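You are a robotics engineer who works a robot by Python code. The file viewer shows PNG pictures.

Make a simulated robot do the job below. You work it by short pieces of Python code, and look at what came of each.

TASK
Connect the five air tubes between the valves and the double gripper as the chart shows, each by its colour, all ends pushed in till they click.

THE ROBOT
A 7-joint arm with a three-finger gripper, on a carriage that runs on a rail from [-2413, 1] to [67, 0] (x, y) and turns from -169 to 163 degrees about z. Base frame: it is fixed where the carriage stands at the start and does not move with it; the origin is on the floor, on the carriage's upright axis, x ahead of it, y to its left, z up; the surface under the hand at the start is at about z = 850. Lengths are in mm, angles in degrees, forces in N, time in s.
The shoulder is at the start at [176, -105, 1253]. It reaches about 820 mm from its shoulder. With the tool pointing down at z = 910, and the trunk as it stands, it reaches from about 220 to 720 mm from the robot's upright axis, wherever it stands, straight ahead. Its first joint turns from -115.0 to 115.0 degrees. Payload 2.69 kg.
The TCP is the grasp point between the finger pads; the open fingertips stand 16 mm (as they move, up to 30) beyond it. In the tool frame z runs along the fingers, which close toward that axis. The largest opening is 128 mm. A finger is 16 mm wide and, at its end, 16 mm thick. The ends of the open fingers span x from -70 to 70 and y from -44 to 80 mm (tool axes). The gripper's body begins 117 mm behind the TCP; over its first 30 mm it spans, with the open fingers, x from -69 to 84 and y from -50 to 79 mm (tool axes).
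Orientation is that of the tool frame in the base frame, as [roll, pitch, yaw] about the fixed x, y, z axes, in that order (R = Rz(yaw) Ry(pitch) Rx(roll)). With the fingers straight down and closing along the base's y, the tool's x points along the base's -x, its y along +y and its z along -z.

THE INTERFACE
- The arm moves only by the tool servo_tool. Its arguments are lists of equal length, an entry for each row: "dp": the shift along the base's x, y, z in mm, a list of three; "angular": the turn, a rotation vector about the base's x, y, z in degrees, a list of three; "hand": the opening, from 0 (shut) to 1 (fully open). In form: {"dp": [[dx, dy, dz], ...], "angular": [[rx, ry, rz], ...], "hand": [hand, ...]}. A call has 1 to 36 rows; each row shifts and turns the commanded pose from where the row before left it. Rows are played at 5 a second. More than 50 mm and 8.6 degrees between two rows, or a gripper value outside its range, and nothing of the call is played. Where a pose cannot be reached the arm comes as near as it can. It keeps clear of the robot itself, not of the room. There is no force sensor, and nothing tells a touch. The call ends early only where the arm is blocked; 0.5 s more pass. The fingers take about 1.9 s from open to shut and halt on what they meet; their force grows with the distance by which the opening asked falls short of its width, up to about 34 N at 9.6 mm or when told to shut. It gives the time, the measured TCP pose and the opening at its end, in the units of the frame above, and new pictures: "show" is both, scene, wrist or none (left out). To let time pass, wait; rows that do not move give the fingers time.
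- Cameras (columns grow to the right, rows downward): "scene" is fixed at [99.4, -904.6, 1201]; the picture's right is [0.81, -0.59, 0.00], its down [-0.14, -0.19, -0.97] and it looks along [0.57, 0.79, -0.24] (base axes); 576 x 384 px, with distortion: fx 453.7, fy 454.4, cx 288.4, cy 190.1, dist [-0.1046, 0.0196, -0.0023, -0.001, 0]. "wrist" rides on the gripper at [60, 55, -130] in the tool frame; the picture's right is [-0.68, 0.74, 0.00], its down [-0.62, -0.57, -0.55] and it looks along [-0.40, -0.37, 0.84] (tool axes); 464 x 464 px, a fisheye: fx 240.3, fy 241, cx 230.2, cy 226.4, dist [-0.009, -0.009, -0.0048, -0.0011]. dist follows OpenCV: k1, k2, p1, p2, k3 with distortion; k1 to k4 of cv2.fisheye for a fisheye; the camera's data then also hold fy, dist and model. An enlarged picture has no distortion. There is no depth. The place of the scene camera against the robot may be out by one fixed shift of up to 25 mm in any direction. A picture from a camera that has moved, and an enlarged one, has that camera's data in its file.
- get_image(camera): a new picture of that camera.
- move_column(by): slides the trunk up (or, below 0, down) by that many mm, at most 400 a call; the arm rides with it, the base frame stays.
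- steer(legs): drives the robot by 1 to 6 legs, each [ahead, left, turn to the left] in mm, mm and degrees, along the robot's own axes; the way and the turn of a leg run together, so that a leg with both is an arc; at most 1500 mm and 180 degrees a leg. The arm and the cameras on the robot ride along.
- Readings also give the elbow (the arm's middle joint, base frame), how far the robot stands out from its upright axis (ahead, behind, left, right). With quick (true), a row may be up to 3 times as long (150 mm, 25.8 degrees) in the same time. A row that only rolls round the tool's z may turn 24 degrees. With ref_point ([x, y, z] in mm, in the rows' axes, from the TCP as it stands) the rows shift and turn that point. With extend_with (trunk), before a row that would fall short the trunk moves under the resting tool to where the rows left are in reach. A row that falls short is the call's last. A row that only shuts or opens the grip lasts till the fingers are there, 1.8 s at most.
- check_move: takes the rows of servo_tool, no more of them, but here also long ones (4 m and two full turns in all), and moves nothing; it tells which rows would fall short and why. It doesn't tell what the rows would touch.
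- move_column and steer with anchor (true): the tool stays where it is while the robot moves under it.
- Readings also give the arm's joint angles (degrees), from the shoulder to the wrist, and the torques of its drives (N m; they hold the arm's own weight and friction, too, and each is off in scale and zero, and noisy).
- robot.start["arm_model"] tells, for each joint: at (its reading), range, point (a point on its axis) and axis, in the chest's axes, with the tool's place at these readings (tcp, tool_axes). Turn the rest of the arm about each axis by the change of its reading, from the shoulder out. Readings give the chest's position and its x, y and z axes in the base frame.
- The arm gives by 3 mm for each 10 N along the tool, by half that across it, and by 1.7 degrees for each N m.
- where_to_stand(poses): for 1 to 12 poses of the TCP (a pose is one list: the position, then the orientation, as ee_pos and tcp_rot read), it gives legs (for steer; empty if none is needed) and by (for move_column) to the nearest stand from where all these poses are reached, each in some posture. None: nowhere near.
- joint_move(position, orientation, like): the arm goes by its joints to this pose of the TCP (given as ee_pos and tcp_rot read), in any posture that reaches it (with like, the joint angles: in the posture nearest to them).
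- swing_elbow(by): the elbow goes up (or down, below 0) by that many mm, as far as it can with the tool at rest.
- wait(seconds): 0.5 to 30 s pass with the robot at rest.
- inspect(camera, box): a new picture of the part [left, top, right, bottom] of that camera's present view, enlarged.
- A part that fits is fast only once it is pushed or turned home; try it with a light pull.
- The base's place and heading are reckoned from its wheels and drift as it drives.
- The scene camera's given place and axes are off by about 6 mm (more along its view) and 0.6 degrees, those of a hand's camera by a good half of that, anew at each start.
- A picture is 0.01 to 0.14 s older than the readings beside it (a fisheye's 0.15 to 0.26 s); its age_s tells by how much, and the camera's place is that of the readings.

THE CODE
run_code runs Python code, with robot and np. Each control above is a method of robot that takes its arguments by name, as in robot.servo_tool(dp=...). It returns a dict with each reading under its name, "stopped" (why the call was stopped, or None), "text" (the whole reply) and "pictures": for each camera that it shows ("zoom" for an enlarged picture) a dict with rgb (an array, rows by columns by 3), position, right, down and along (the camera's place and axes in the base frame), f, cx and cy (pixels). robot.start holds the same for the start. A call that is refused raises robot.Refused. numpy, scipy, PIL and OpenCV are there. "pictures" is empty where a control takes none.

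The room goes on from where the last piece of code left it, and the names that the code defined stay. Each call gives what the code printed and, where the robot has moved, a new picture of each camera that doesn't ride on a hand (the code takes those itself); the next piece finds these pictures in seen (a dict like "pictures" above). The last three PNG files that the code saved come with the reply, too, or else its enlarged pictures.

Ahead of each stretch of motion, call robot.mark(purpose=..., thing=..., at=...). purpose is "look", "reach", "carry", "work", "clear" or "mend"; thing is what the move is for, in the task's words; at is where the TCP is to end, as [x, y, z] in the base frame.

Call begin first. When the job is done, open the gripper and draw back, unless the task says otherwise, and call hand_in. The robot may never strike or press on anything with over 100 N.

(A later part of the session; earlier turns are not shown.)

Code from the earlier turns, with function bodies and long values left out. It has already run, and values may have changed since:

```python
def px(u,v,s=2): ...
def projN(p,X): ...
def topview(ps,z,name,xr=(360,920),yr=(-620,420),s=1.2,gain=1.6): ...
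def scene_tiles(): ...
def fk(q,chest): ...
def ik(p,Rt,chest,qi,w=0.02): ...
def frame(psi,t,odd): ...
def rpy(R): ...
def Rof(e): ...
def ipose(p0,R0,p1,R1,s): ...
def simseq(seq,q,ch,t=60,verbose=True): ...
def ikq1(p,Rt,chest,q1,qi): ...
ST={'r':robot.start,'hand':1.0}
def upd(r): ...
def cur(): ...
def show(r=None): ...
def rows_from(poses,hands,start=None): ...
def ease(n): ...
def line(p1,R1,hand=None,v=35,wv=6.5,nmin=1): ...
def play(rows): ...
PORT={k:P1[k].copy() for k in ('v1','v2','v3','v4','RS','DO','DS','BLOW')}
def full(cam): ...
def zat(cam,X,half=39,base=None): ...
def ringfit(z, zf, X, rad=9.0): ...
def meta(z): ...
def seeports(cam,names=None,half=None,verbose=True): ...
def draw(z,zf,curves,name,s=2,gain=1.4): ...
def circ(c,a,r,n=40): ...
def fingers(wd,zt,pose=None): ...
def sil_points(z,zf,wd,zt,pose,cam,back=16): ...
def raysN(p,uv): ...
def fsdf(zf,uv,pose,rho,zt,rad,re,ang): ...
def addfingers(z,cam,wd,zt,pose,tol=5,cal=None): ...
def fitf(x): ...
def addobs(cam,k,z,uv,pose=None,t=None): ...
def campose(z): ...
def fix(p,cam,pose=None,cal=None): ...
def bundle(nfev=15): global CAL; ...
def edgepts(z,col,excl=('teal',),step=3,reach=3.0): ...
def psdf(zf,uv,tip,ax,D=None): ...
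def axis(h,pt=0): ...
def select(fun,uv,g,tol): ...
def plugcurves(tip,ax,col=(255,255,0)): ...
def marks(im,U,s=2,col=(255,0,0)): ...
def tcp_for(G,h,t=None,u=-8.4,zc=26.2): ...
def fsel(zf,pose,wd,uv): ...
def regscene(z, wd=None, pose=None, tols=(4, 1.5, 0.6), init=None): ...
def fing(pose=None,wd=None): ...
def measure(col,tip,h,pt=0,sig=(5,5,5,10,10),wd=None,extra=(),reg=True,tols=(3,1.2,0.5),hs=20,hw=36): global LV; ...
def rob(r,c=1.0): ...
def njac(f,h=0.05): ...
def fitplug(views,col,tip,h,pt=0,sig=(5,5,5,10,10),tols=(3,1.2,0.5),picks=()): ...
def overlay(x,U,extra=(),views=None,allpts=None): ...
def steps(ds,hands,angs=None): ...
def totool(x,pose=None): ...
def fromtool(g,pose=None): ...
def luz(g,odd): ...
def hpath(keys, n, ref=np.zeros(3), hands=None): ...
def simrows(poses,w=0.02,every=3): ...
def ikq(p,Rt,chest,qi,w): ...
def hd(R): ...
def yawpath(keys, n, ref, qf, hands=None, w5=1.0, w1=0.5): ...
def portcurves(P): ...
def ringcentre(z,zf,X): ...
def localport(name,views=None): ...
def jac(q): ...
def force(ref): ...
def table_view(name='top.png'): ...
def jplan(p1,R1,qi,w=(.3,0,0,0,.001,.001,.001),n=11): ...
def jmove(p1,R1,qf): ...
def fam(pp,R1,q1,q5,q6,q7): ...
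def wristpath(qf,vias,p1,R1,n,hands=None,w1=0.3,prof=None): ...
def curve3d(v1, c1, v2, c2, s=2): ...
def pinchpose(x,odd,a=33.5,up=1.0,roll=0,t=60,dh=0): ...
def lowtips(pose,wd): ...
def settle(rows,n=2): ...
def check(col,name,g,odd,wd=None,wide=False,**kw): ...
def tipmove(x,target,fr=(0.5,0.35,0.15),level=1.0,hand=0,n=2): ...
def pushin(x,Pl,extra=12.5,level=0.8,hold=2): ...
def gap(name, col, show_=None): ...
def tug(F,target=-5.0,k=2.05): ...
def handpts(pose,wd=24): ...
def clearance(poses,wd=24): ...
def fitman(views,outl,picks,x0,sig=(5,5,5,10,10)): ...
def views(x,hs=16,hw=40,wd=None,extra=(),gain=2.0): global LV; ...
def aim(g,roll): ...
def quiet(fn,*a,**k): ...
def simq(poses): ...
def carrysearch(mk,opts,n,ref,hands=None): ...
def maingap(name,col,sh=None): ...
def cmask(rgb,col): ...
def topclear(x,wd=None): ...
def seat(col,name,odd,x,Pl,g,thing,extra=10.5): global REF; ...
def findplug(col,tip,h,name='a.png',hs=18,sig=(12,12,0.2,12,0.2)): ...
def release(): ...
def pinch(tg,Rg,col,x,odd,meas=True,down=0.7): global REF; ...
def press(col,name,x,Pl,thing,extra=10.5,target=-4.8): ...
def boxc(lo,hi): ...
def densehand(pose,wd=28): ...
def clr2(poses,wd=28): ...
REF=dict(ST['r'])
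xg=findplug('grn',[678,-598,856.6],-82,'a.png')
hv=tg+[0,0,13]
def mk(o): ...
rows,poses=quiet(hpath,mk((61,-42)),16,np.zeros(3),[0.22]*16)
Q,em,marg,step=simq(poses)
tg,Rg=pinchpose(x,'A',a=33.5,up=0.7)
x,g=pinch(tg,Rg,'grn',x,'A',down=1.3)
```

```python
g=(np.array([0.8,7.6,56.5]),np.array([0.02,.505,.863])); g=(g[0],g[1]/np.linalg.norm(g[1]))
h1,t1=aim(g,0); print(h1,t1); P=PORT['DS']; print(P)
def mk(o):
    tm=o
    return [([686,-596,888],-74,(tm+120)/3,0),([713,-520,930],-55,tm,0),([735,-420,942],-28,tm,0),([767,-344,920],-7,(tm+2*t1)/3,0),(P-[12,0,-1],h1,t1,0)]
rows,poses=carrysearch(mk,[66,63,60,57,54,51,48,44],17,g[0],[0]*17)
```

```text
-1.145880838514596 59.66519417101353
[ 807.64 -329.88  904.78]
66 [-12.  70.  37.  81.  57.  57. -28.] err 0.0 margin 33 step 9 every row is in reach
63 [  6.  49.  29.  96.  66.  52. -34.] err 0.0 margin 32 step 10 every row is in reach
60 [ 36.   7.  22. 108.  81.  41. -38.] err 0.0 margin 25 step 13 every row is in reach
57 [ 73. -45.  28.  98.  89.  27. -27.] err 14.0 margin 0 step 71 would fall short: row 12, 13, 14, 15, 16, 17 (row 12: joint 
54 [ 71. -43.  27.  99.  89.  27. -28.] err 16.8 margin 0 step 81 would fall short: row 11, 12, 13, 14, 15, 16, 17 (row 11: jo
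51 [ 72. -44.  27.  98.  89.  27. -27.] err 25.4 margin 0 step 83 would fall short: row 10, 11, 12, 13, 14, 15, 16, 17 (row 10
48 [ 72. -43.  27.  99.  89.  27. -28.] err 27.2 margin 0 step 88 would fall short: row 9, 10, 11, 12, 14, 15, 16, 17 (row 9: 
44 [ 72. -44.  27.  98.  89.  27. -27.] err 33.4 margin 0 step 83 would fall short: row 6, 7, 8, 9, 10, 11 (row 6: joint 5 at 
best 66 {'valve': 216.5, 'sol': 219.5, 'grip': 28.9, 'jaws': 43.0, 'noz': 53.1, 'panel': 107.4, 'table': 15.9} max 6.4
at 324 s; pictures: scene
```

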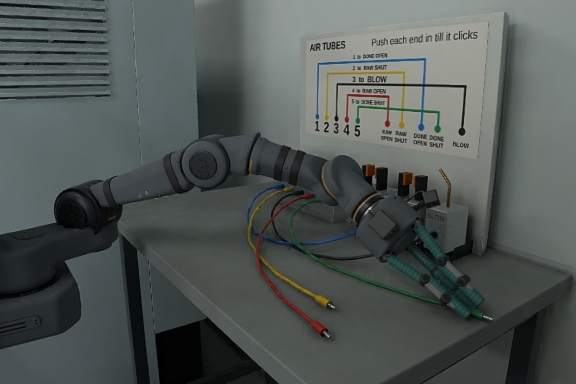

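```python
from scipy.optimize import nnls
DATA=[([-14.7,-0.9,9.3,128.2,43.1,-23.1,67.6],[24.4,2,-1.4],[-9.8,1.6,1.3]),
([0.4,-14.4,8.3,129.9,36.8,-22.5,72.1],[20.8,.5,-1.7],[-10.6,0.1,-0.4]),
([31.9,-44.8,12.1,124,40.7,-20.5,67.6],[22.4,1.4,-2.3],[-9.9,-0.1,0.35]),
([58.4,-15.2,41.8,70.8,53.3,54.4,-16.5],[25.5,-3.9,-0.6],[-13.05,-4.06,0.4]),
([58.1,-15.5,41.5,71.5,54.5,53,-16.6],[20.3,-0.6,-0.5],[-9.75,-4.86,0.4])]
def basis(q):
    J=jac(np.array(q,float)); B=[np.outer(j,j) for j in J]
    return [B[0]+B[1],B[2],B[3],B[4]+B[5]+B[6],np.diag([1,0,0.])*0.01,np.diag([0,1,0.])*0.01,np.diag([0,0,1.])*0.01]
def fitC():
    global CC
    A=np.vstack([np.stack([-b@np.array(F) for b in basis(q)],1) for q,F,d in DATA]); y=np.concatenate([d for q,F,d in DATA])
    pr=np.array([1.5,1.5,1.5,3,10,10,3.]); wp=0.5/np.array([1,1,1,3,10,10,5.])
    CC=nnls(np.vstack([A,np.diag(wp)]),np.r_[y,wp*pr])[0]; print(CC,(A@CC-y).round(1))
fitC()
def comp(q): return sum(c*b for c,b in zip(CC,basis(q)))
for o in (66,63,61):
    rows,poses=quiet(hpath,mk(o),17,g[0],[0]*17); Q,em,marg,step=simq(poses); print(o,np.round(Q[-1]),comp(Q[-1])[0].round(3),[np.round(v) for v in np.atleast_2d(fk(Q[-1],np.array(ST['r']['chest position']))[2])][:8] if True else '')
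x=measure('grn',x[:3],x[3],x[4],wd=14.5); g=totool(x); luz(g,'A')
```

```text
[ 0.54  0.57  0.    0.   42.21  2.25  4.57] [-0.6 -0.8 -1.3  1.7  0.7  0.5  0.4 -0.2 -0.1  0.1  0.  -0.5 -1.1  0.5 -0.4]
66 [-12.  70.  37.  81.  57.  57. -28.] [0.55 0.21 0.01] [array([124.,   1., 838.]), array([278.,  33., 918.]), array([278.,  33., 938.]), array([ 384., -136., 1147.]), array([ 427., -206., 1143.]), array([ 501., -325., 1069.]), array([ 562., -326., 1034.])]
63 [  6.  49.  29.  96.  66.  52. -34.] [0.53 0.2  0.01] [array([124.,   1., 838.]), array([280., -16., 918.]), array([280., -16., 938.]), array([ 378., -153., 1173.]), array([ 426., -219., 1159.]), array([ 501., -325., 1069.]), array([ 562., -326., 1034.])]
61 [ 24.  25.  24. 105.  75.  46. -37.] [0.52 0.19 0.01] [array([124.,   1., 838.]), array([268., -62., 918.]), array([268., -62., 938.]), array([ 366., -172., 1187.]), array([ 419., -232., 1168.]), array([ 501., -325., 1069.]), array([ 562., -326., 1034.])]
scene shift [ 1.37 -0.32] n 131 rms 0.27
plug [ 680.49 -603.9   857.06  -78.66    0.81] sd [0.19 0.13 0.24 0.44 0.59] n [67, 86] rms 0.10
in hand (l,u,z): tip [ 0.83  7.6  55.68] yaw 1.1 angle to fingers 30.9 at a=33.5 [ 0.16 -9.6  26.94]
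at 326 s; pictures: a.png, b.png
```

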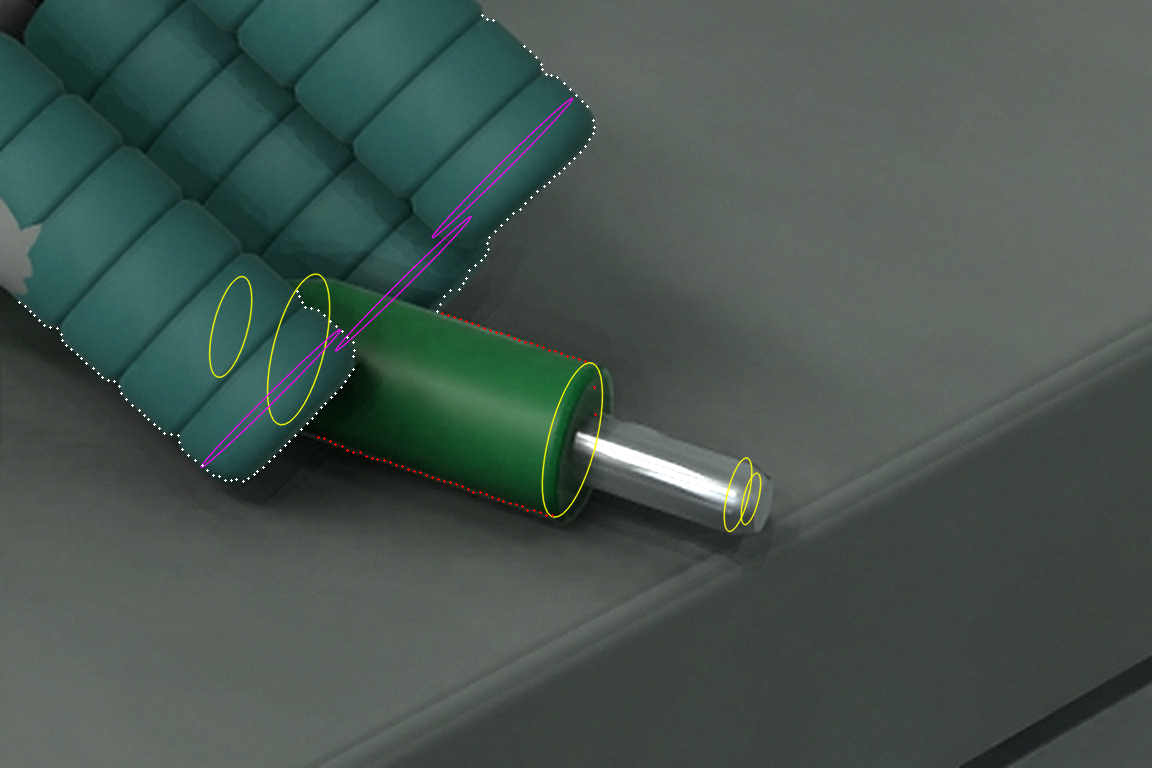

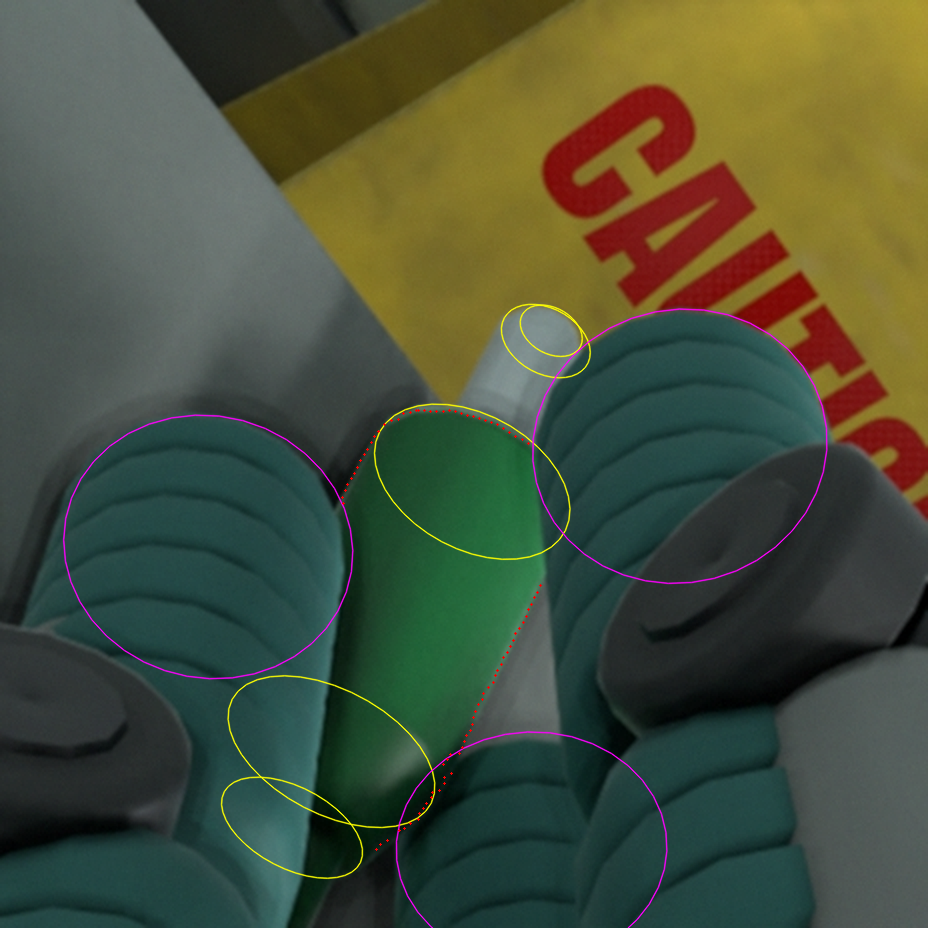

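```python
g=(np.array([0.8,7.5,56.3]),g[1]); gg=g; h1,t1=aim(g,0)
rows,poses=quiet(hpath,mk(63.5),17,g[0],[0]*17); print(np.linalg.norm(rows['angular'],axis=1).max(), clr2(poses,15))
robot.mark(purpose='carry',thing='green tube, gripper end to DONE SHUT',at=[float(v) for v in poses[-1][0]])
r=play(settle(rows,3))
x,g,Pl=check('grn','DS',g,'A',wide=False)
```

```text
6.387872999980262 {'fing': (28.6, 'grip'), 'body': (108.4, 'grip'), 'box': (147.9, 'noz'), 'cam': (83.6, 'grip')}
t 330.1 stop None pos [743.5, -330.3, 926.8] rot [120.8, -0.4, 89.1] w 15.2 
  q [8.5, 45.2, 28.4, 97.1, 66.9, 51.3, -34.0] tq [-1.22, -0.64, -13.92, -5.99, 1.29, 0.8, 0.02] chest [62.5, 0.7, 939.8]
scene shift [-1.01  0.48] n 179 rms 0.26
plug [ 795.61 -331.07  904.24   -1.85   -0.96] sd [0.14 0.22 0.26 0.51 0.51] n [32, 71] rms 0.15
in hand (l,u,z): tip [-0.11  7.3  56.32] yaw -1.0 angle to fingers 29.8 at a=33.5 [ 0.45 -9.36 27.27]
  ring [0.   1.15 0.26] 86 8.76
  ring [0.   0.11 0.  ] 84 8.78
port DS [ 806.83 -329.44  905.43] miss [0.07, 0.07]
tip-port [-11.22  -1.63  -1.2 ] heading, pitch [-1.85 -0.96]
at 330 s; pictures: scene, a.png, b.png
```

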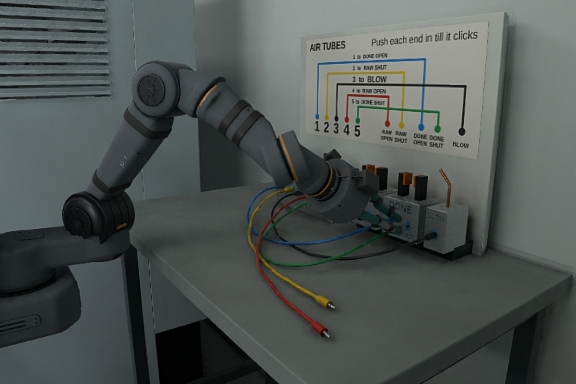

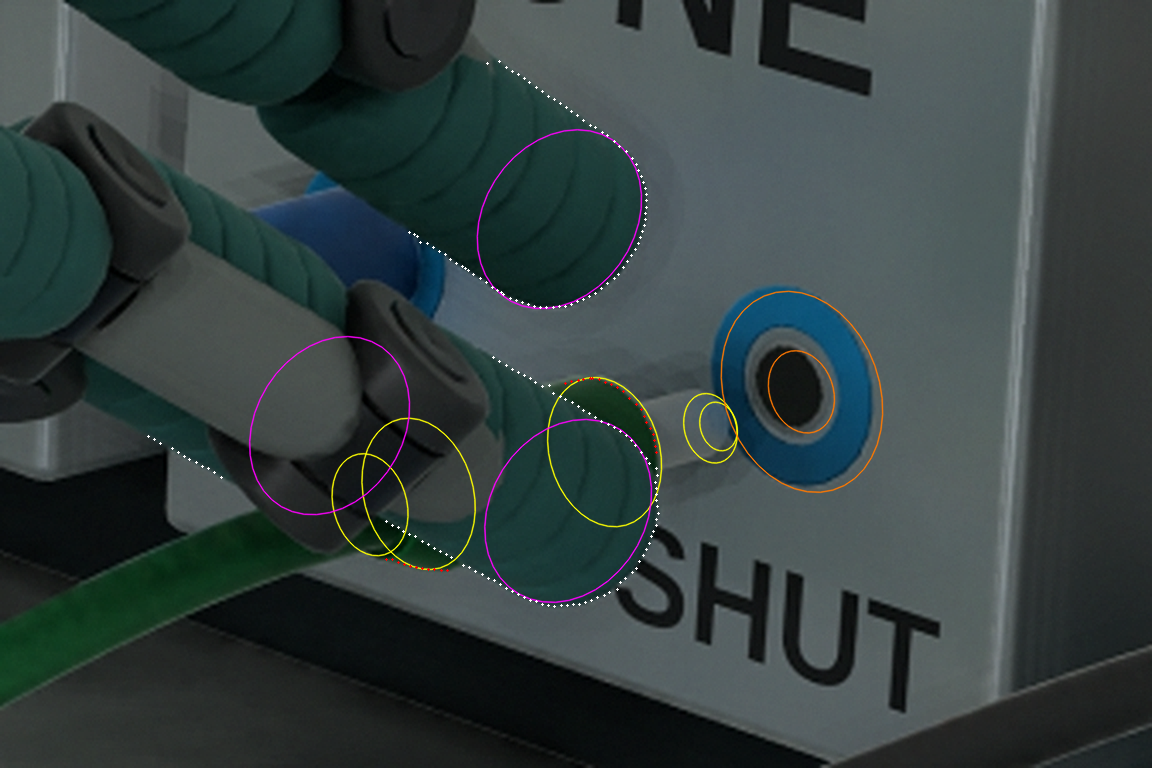

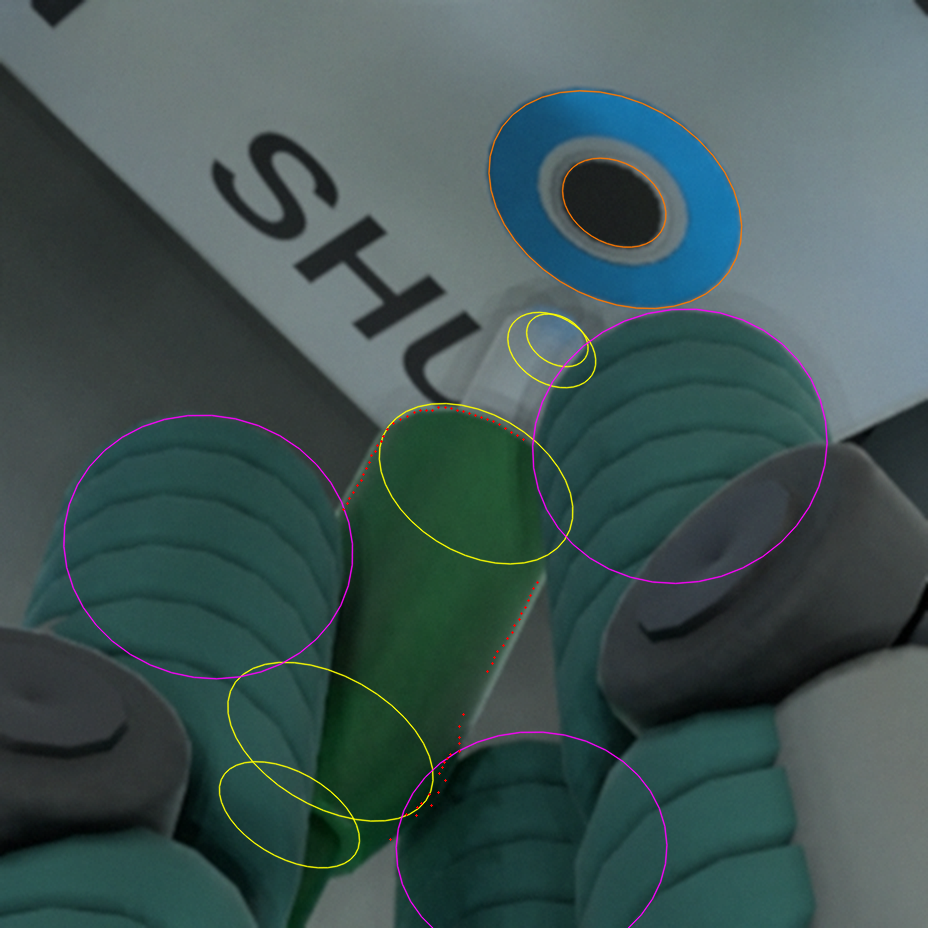

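```python
def pushin2(x,Pl,Ff=21.,level=0.5,hold=3,ky=1.0):
    C=comp(ST['r']['joint angles']); cx,cy=C[0,0]*0.92,C[0,1]*ky
    e=Pl-x[:3]; first=max(1.0,e[0]-1.5); end=e[0]+14+Ff*cx; rest=end-first
    w=np.degrees(np.cross(axis(*x[3:]),[1,0,0]))*level
    S=first+rest*np.cumsum([0.12,0.16,0.18,0.18,0.16,0.12,0.08])
    Fs=np.interp(S,[e[0]+7.5,e[0]+8.5+10*cx,e[0]+14+10*cx,end],[0,10,11,Ff]); Y=Fs*cy
    ds=[[first,e[1],e[2]]]+[[a,b,0] for a,b in zip(np.diff(np.r_[first,S]),np.diff(np.r_[0,Y]))]; print(np.round(ds,1).tolist())
    rows=settle(steps(ds,[0]*len(ds),[w]+[[0,0,0]]*7),hold); rows['ref_point']=[float(v) for v in x[:3]-cur()[0]]
    return play(rows)
def tug2(F,target=-4.8,ky=1.0):
    C=comp(ST['r']['joint angles']); d=-(F[0]-target)*np.array([C[0,0]*0.95,C[0,1]*ky,0])
    play(settle(steps([d*.4,d*.38,d*.22],[0]*3),2)); return force(REF)
def seat2(col,name,x,Pl,g,thing,ky=0.9):
    global REF
    tipmove(x,Pl-[2.5,0,0],n=3); REF=dict(ST['r'])
    x,g,Pl=check(col,name,g,'A'); e=x[:3]-Pl; tc=topclear(x); print('top finger clear',tc)
    if not(np.hypot(e[1],e[2])<1.9 and -5<e[0]<-0.3 and abs(x[3])<3 and abs(x[4])<3 and tc>0.8): print('NOT PUSHED'); return x,g,Pl,None
    robot.mark(purpose='work',thing=thing,at=[float(v) for v in cur()[0]+[14-e[0],0,0]])
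    pushin2(x,Pl,ky=ky); F=force(REF); print('tip by hand pose',fromtool(g)[:3]-Pl,'gap pressed',gap(name,col))
    views(np.r_[Pl+[14,0,0],0,0],hs=14,hw=30,wd=ST['r']['gripper_width']-0.7,extra=portcurves(Pl),gain=2.4); return x,g,Pl,F
x,g,Pl,F=seat2('grn','DS',x+[0,0.2,0,0.5,0],Pl,g,'green tube into DONE SHUT')
```

```text
t 333.4 stop None pos [752.3, -331.2, 926.6] rot [120.0, -0.4, 90.5] w 15.2 
  q [9.4, 43.8, 30.0, 94.7, 66.3, 52.6, -34.2] tq [-0.75, -0.95, -14.32, -6.33, 1.2, 0.94, 0.04] chest [62.5, 0.7, 939.8]
scene shift [-0.4  -0.65] n 169 rms 0.25
plug [ 804.65 -330.59  904.76   -0.08   -0.25] sd [0.16 0.21 0.27 0.48 0.53] n [28, 79] rms 0.16
in hand (l,u,z): tip [-0.    7.26 56.25] yaw -0.6 angle to fingers 29.8 at a=33.5 [ 0.34 -9.36 27.17]
  ring [ 0.    0.37 -0.77] 77 8.75
  ring [ 0.   -1.05 -1.41] 50 8.78
port DS [ 806.48 -330.46  904.48] miss [0.01, 0.01]
tip-port [-1.83 -0.13  0.29] heading, pitch [-0.08 -0.25]
top finger clear 3.12
[[1.0, 0.1, -0.3], [3.0, 0.0, 0.0], [4.0, 0.0, 0.0], [4.5, 1.0, 0.0], [4.5, 0.9, 0.0], [4.0, 0.2, 0.0], [3.0, 1.0, 0.0], [2.0, 0.7, 0.0]]
t 335.7 stop None pos [769.0, -329.6, 927.1] rot [120.6, 0.0, 90.2] w 15.2 
  q [9.3, 41.4, 31.9, 91.2, 65.8, 49.8, -30.1] tq [-6.06, -6.23, -15.32, -9.97, 3.27, 1.89, 0.03] chest [61.6, -0.3, 939.3]
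push force (N) [19.1 -1.5  0.1]
tip by hand pose [14.64  1.04  0.24] gap pressed [(-1.22, 0.44), (-0.12, 0.53), (0.73, 0.31), (1.08, 0.27), (1.68, 0.35), (2.43, 0.3), (2.78, 0.26), (3.08, 0.24), (3.43, 0.31), (4.13, 0.29), (4.83, 0.36), (5.23, 0.36)]
scene shift [-1.22  0.37] n 192 rms 0.28
at 336 s; pictures: scene, a.png, b.png
```

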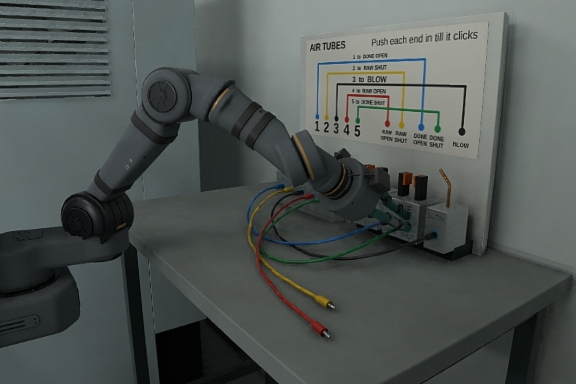

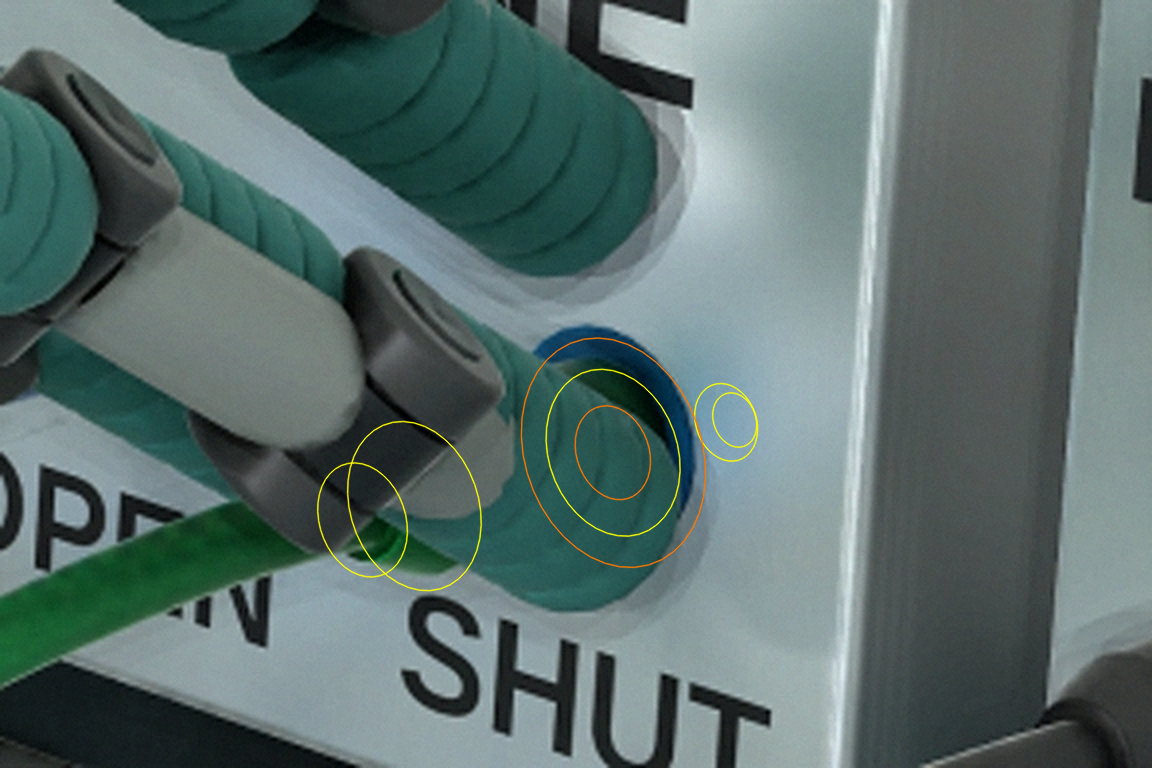

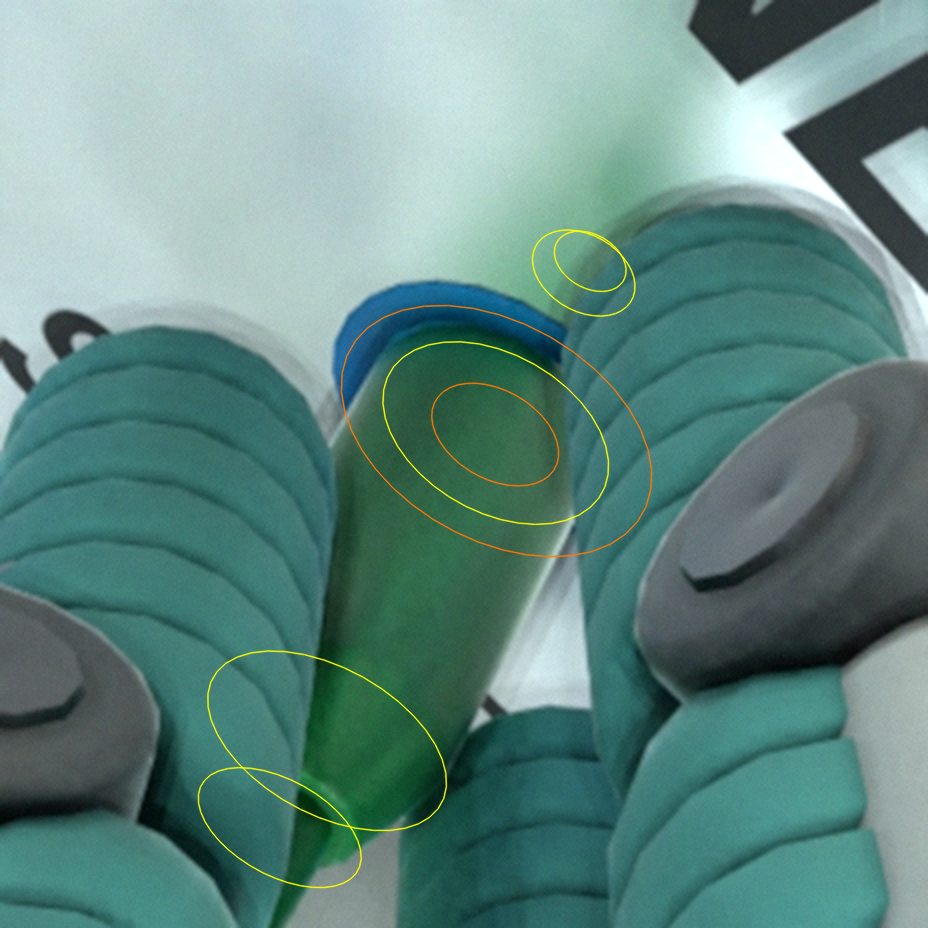

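```python
F=tug2(F,ky=0.9); z=zat('wrist',Pl,22); draw(z,fix(z,'wrist'),[],'c.png',gain=2.4); print(fromtool(g)[:3]-Pl, gap('DS','grn'))
xy=findplug('yel',[521,-438,856.6],-93,'a.png'); xr=findplug('red',[463,-497,856.6],-95,'b.png')
```

```text
t 339.0 stop None pos [769.0, -330.1, 926.2] rot [119.6, 0.0, 90.6] w 15.2 
  q [8.9, 42.7, 31.9, 92.2, 67.7, 51.2, -33.5] tq [0.09, -0.1, -13.43, -5.33, 0.71, 0.65, -0.02] chest [64.0, -0.2, 941.5]
push force (N) [-2.9  0.2 -1.1]
[15.02  0.91  0.25] [(-1.38, 0.44), (0.18, 0.39), (1.73, 0.39), (1.83, 0.39), (2.53, 0.35), (3.58, 0.22), (4.08, 0.18), (4.68, 0.22), (5.58, 0.24), (5.73, 0.24), (5.83, 0.24)]
plug [ 519.72 -437.54  856.61  -89.02   -0.03] sd [0.35 0.35 0.2  0.53 0.19] n [104] rms 0.04
plug [ 460.15 -495.41  856.6   -96.11   -0.01] sd [0.3  0.32 0.2  0.45 0.19] n [106] rms 0.06
at 341 s; pictures: scene, c.png, a.png, b.png
```

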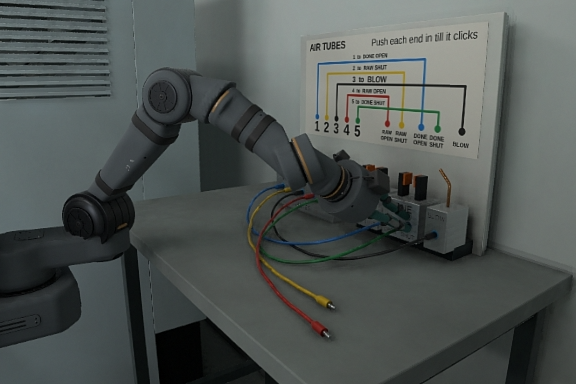

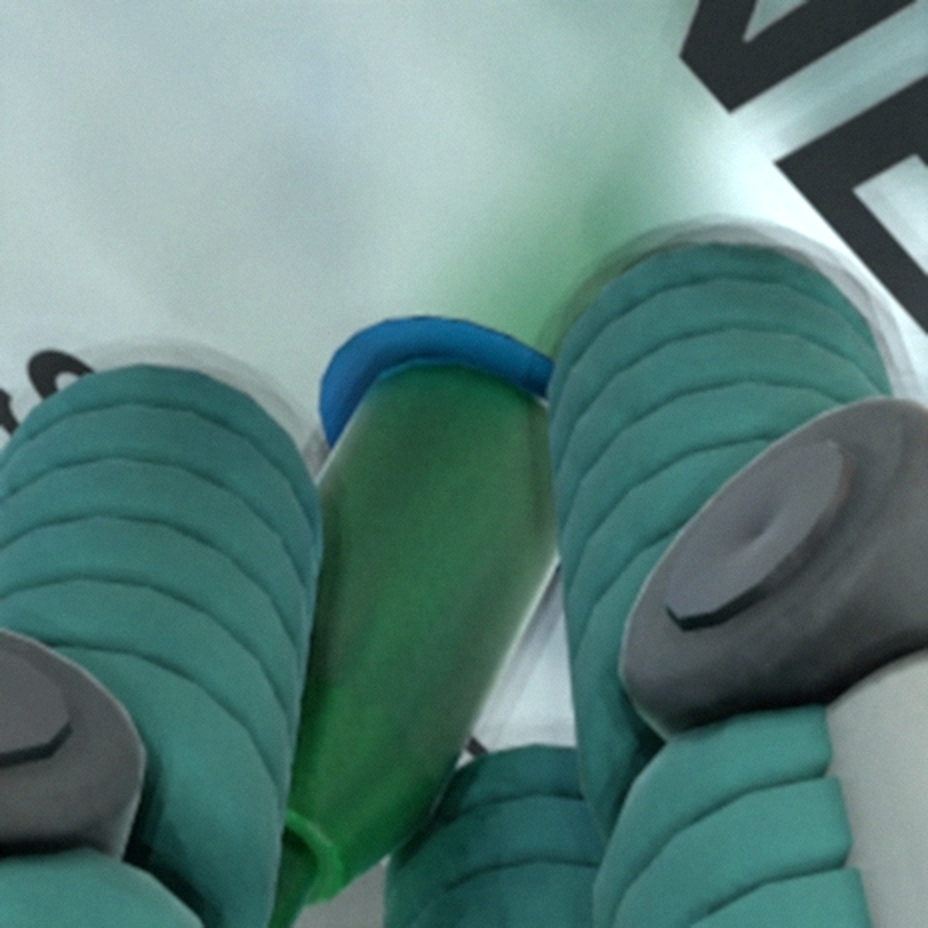

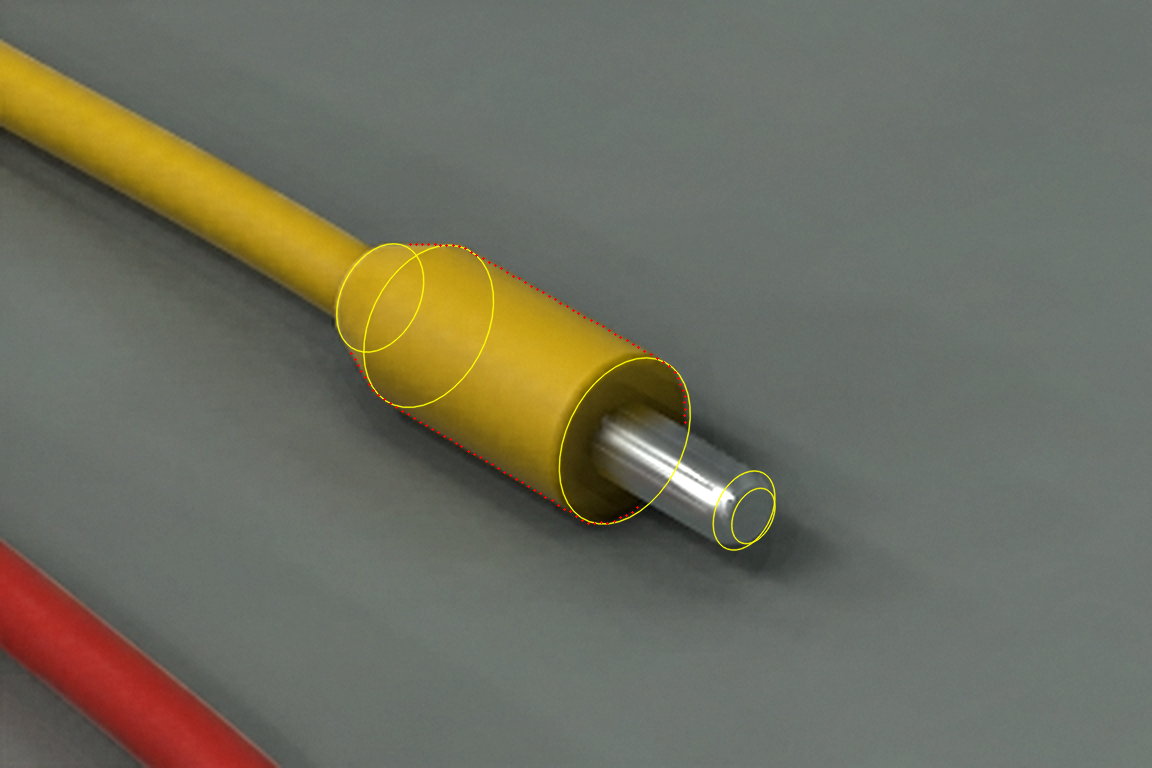

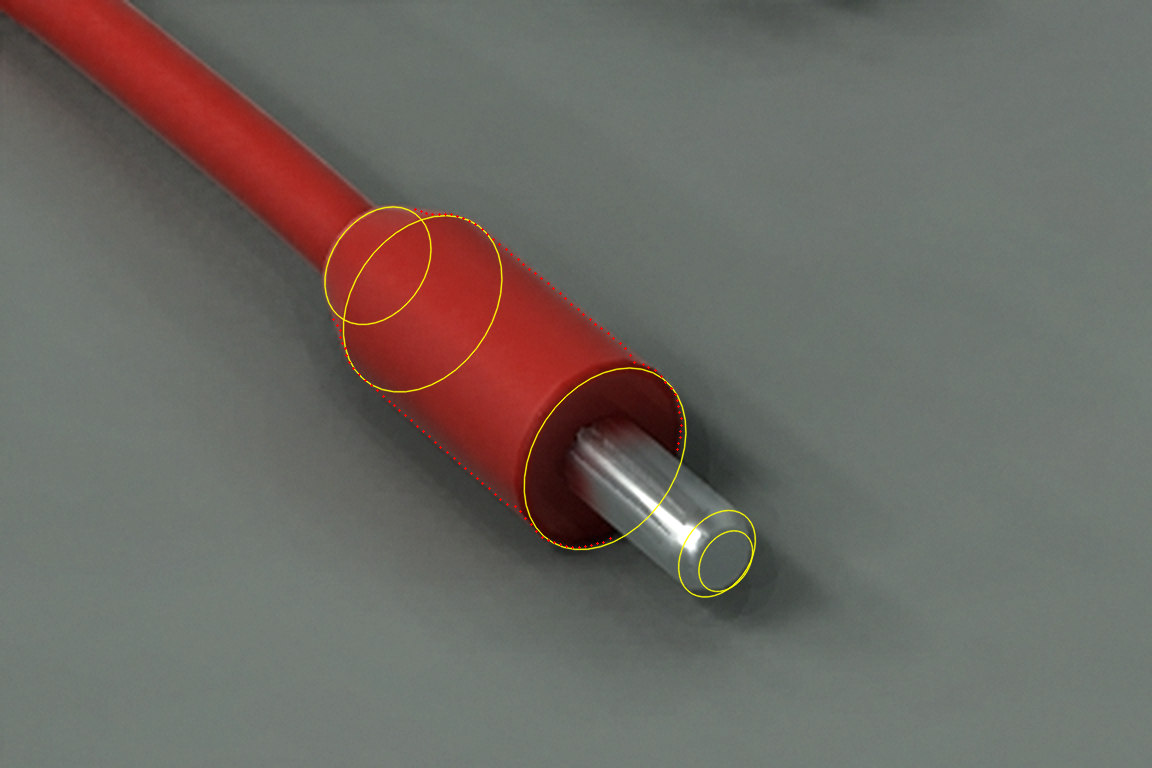

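```python
robot.mark(purpose='clear',thing='green tube at DONE SHUT',at=[float(v) for v in cur()[0]+[-12,0,23]])
release(); print(gap('DS','grn','c.png'))
tg,Rg=pinchpose(xy+[-1,-0.7,0.3,0,0],'A',a=33.5,up=0.7); print(tg,hd(Rg)); hv=tg+[0,0,13]
def mk(o):
    tm,hm=o
    return [([705,-345,966],hm*.35,(tm+60)/2,0),([620,-372,955],hm,tm,0),([535,-385,915],-82,(tm+180)/4,0),(hv,xy[3],60,0)]
for o in [(72,-48),(66,-48),(60,-48),(56,-48),(52,-48),(48,-48),(44,-48),(40,-48),(34,-48)]:
    rows,poses=quiet(hpath,mk(o),17,np.zeros(3),[0.22]*17); Q,em,marg,step=simq(poses); print(o,np.round(Q[-1]),round(em,1),round(marg),round(step),'q6',np.round(Q[::2,5]),'q5',np.round(Q[::2,4]),'q4',Q[:,3].max().round(), np.linalg.norm(rows['angular'],axis=1).max().round(1))
```

```text
t 342.2 stop None pos [753.8, -330.2, 948.6] rot [119.9, -0.3, 90.4] w 28.4 
  q [10.6, 42.2, 27.9, 92.9, 62.8, 53.2, -29.0] tq [-0.26, -0.79, -13.64, -6.58, 1.32, 0.81, 0.01] chest [63.7, -0.2, 941.5]
[(0.03, 1.91)]
[ 517.83 -386.05  877.64] [-89.02  60.     0.  ]
(72, -48) [-67. 109.  43.  79. 112. -47.  29.] 67.1 0 108 q6 [ 53.  49.  44.  40.  38.  38.  38.  27. -45.] q5 [ 63.  73.  89. 112. 143. 164. 164. 164. 109.] q4 127.0 6.9
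(66, -48) [-75. 115.  47.  71. 117. -49.  23.] 54.0 0 87 q6 [ 53.  48.  41.  33.  25.  19.  16. -39. -47.] q5 [ 63.  71.  83. 103. 134. 164. 164. 112. 116.] q4 114.0 6.8
(60, -48) [-74. 115.  47.  71. 117. -49.  23.] 0.0 32 22 q6 [ 53.  47.  38.  27.  15.  -5. -24. -38. -47.] q5 [ 63.  68.  75.  89. 111. 122. 115. 116. 117.] q4 112.0 6.8
(56, -48) [-48.  90.  34.  99.  99. -45.  43.] 0.0 29 11 q6 [ 53.  46.  37.  25.  11.  -3. -19. -33. -42.] q5 [63. 66. 70. 77. 87. 94. 93. 96. 99.] q4 113.0 6.8
(52, -48) [-81. 120.  51.  64. -85.  51. 172.] 0.1 0 37 q6 [53. 46. 36. 24. 13. 11. 24. 37. 47.] q5 [ 63.  64.  63.  61.  43. -16. -60. -78. -84.] q4 110.0 6.8
(48, -48) [-81. 120.  51.  64. -85.  51. 172.] 0.0 0 25 q6 [53. 46. 37. 27. 20. 18. 23. 35. 47.] q5 [ 63.  61.  57.  46.  20. -14. -55. -78. -84.] q4 104.0 6.9
(44, -48) [-81. 120.  51.  64. -85.  51. 172.] 0.0 0 22 q6 [53. 46. 38. 30. 29. 26. 25. 34. 46.] q5 [ 63.  59.  50.  33.   9. -15. -49. -77. -83.] q4 100.0 7.1
(40, -48) [-81. 120.  51.  64. -85.  51. 172.] 0.0 0 22 q6 [53. 46. 39. 35. 37. 34. 27. 33. 46.] q5 [ 63.  57.  44.  23.   1. -16. -44. -75. -83.] q4 96.0 7.3
(34, -48) [-81. 120.  51.  64. -85.  51. 172.] 0.0 0 23 q6 [53. 46. 42. 43. 50. 46. 32. 33. 46.] q5 [ 63.  54.  35.  12.  -7. -18. -38. -72. -83.] q4 96.0 7.8
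at 342 s; pictures: scene, c.png
```

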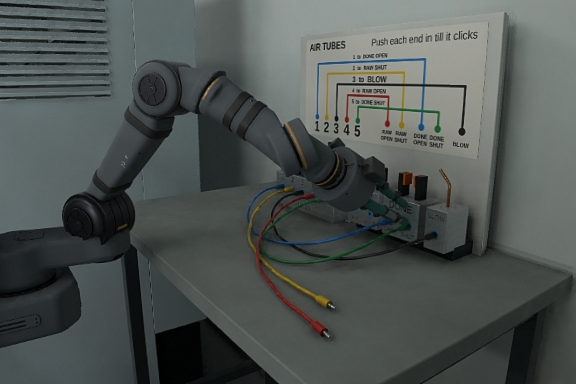

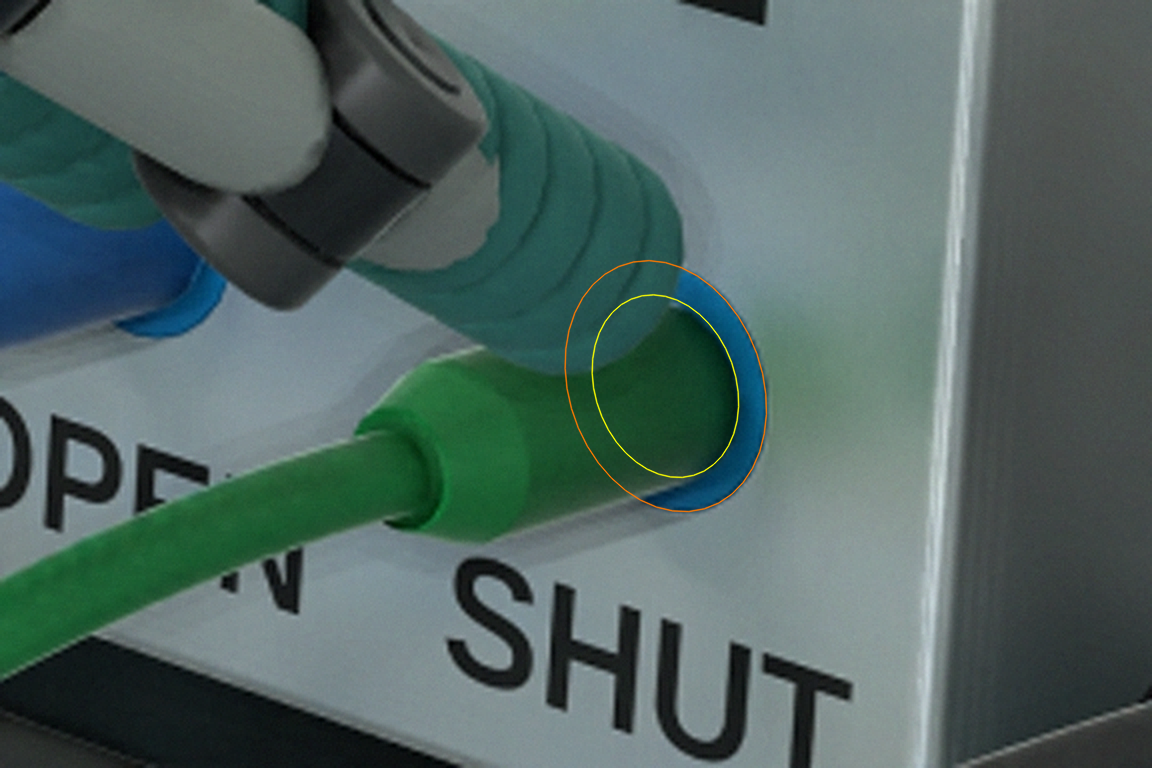

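```python
rows,poses=quiet(hpath,mk((56.8,-48)),18,np.zeros(3),[0.22]*18); Q,em,marg,step=simq(poses); ck=robot.check_move(**rows)['text']; print(np.round(Q[-1]),step,ck)
if 'every' in ck:
    robot.mark(purpose='reach',thing='yellow tube, gripper end',at=[float(v) for v in tg])
    r=play(settle(rows,3))
    x=measure('yel',xy[:3],xy[3],0,sig=(5,5,1.0,8,0.3)); tg,Rg=pinchpose(x,'A',a=33.5,up=0.7); print('to go',tg-cur()[0],hd(cur()[1]))
```

```text
[-56.  98.  37.  91. 104. -46.  37.] 11.440246128752413 every row is in reach
t 346.6 stop None pos [519.0, -386.4, 891.2] rot [119.9, 0.5, 1.2] w 28.4 
  q [-61.0, 102.9, 40.1, 85.3, 108.0, -46.4, 32.3] tq [-0.54, -1.28, -16.25, -6.07, -0.95, -0.93, 0.01] chest [63.8, -0.2, 941.5]
scene shift [-0.27 -0.37] n 187 rms 0.15
plug [ 518.77 -438.24  856.72  -89.28    0.07] sd [0.15 0.1  0.12 0.35 0.25] n [92, 94] rms 0.08
to go [ -0.89   0.34 -13.75] [-89.09  60.1   -0.58]
at 347 s; pictures: scene, a.png, b.png
```

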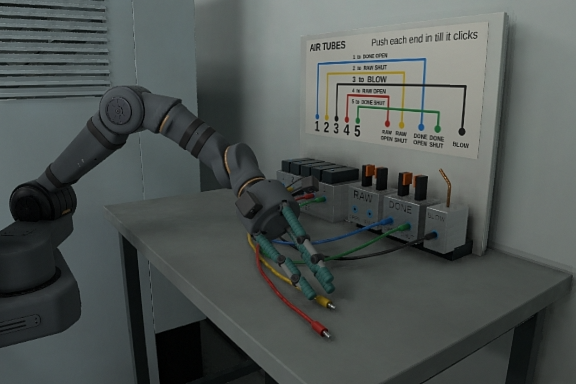

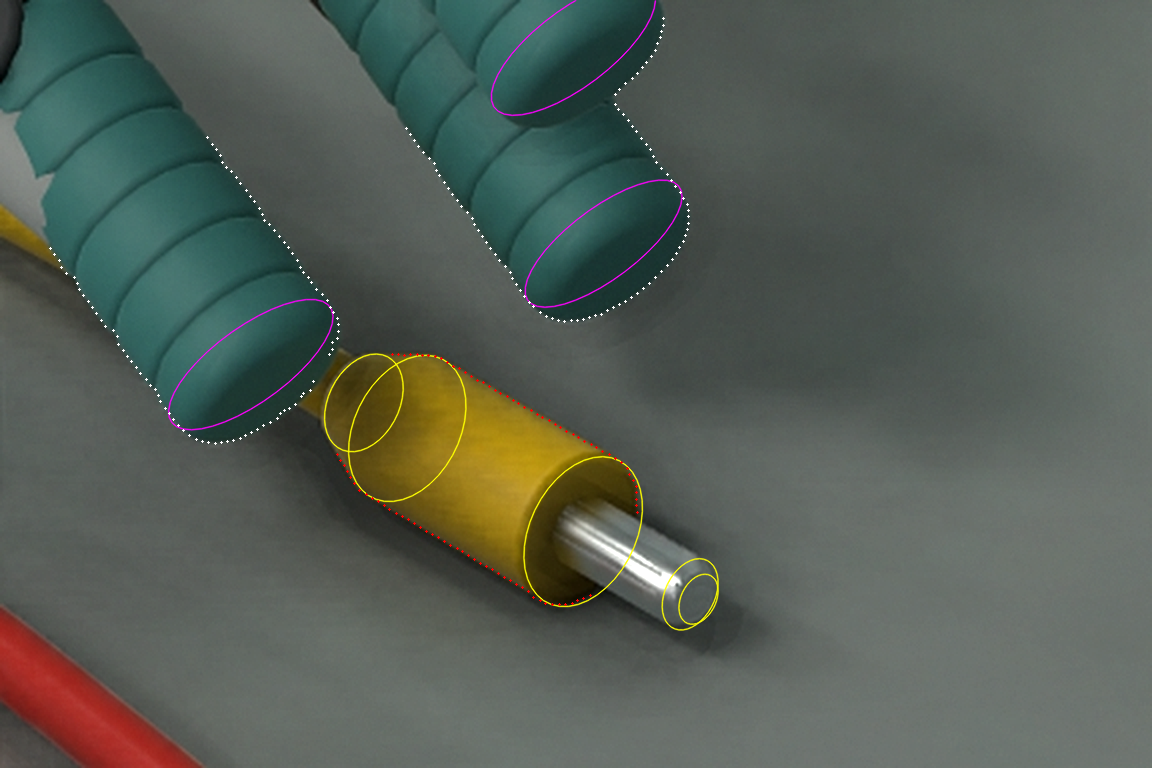

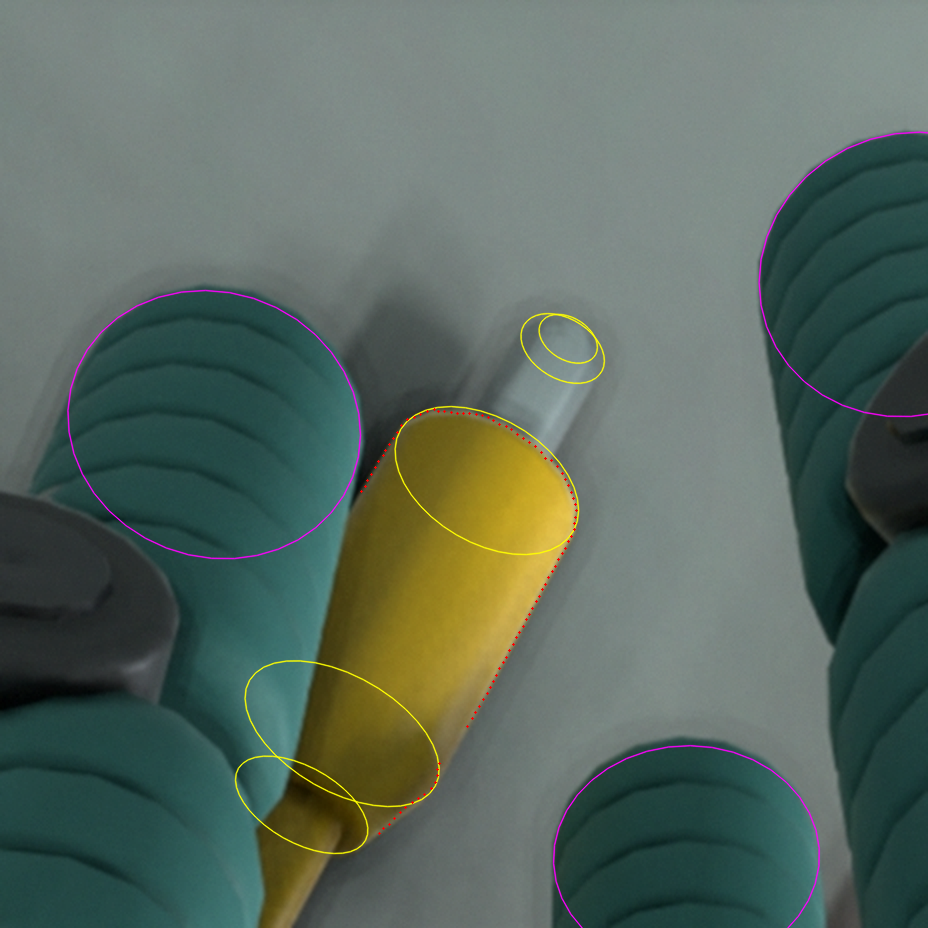

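```python
x,g=pinch(tg,Rg,'yel',x,'A',down=1.3)
```

```text
t 352.9 stop None pos [517.7, -385.9, 877.4] rot [119.4, -0.2, 0.6] w 15.3 
  q [-62.6, 104.3, 42.3, 85.1, 105.4, -46.7, 36.6] tq [-0.81, -1.29, -14.57, -5.54, -0.66, -0.27, 0.09] chest [63.0, 0.3, 940.1]
push force (N) [ 1.3 -1.3 -3. ]
scene shift [ 0.56 -1.04] n 133 rms 0.30
plug [ 517.73 -439.27  856.21  -90.85    0.17] sd [0.19 0.14 0.25 0.43 0.55] n [60, 78] rms 0.14
in hand (l,u,z): tip [-0.6   7.74 56.89] yaw -1.5 angle to fingers 29.6 at a=33.5 [ 0.25 -8.79 27.77]
at 353 s; pictures: scene, a.png, b.png
```

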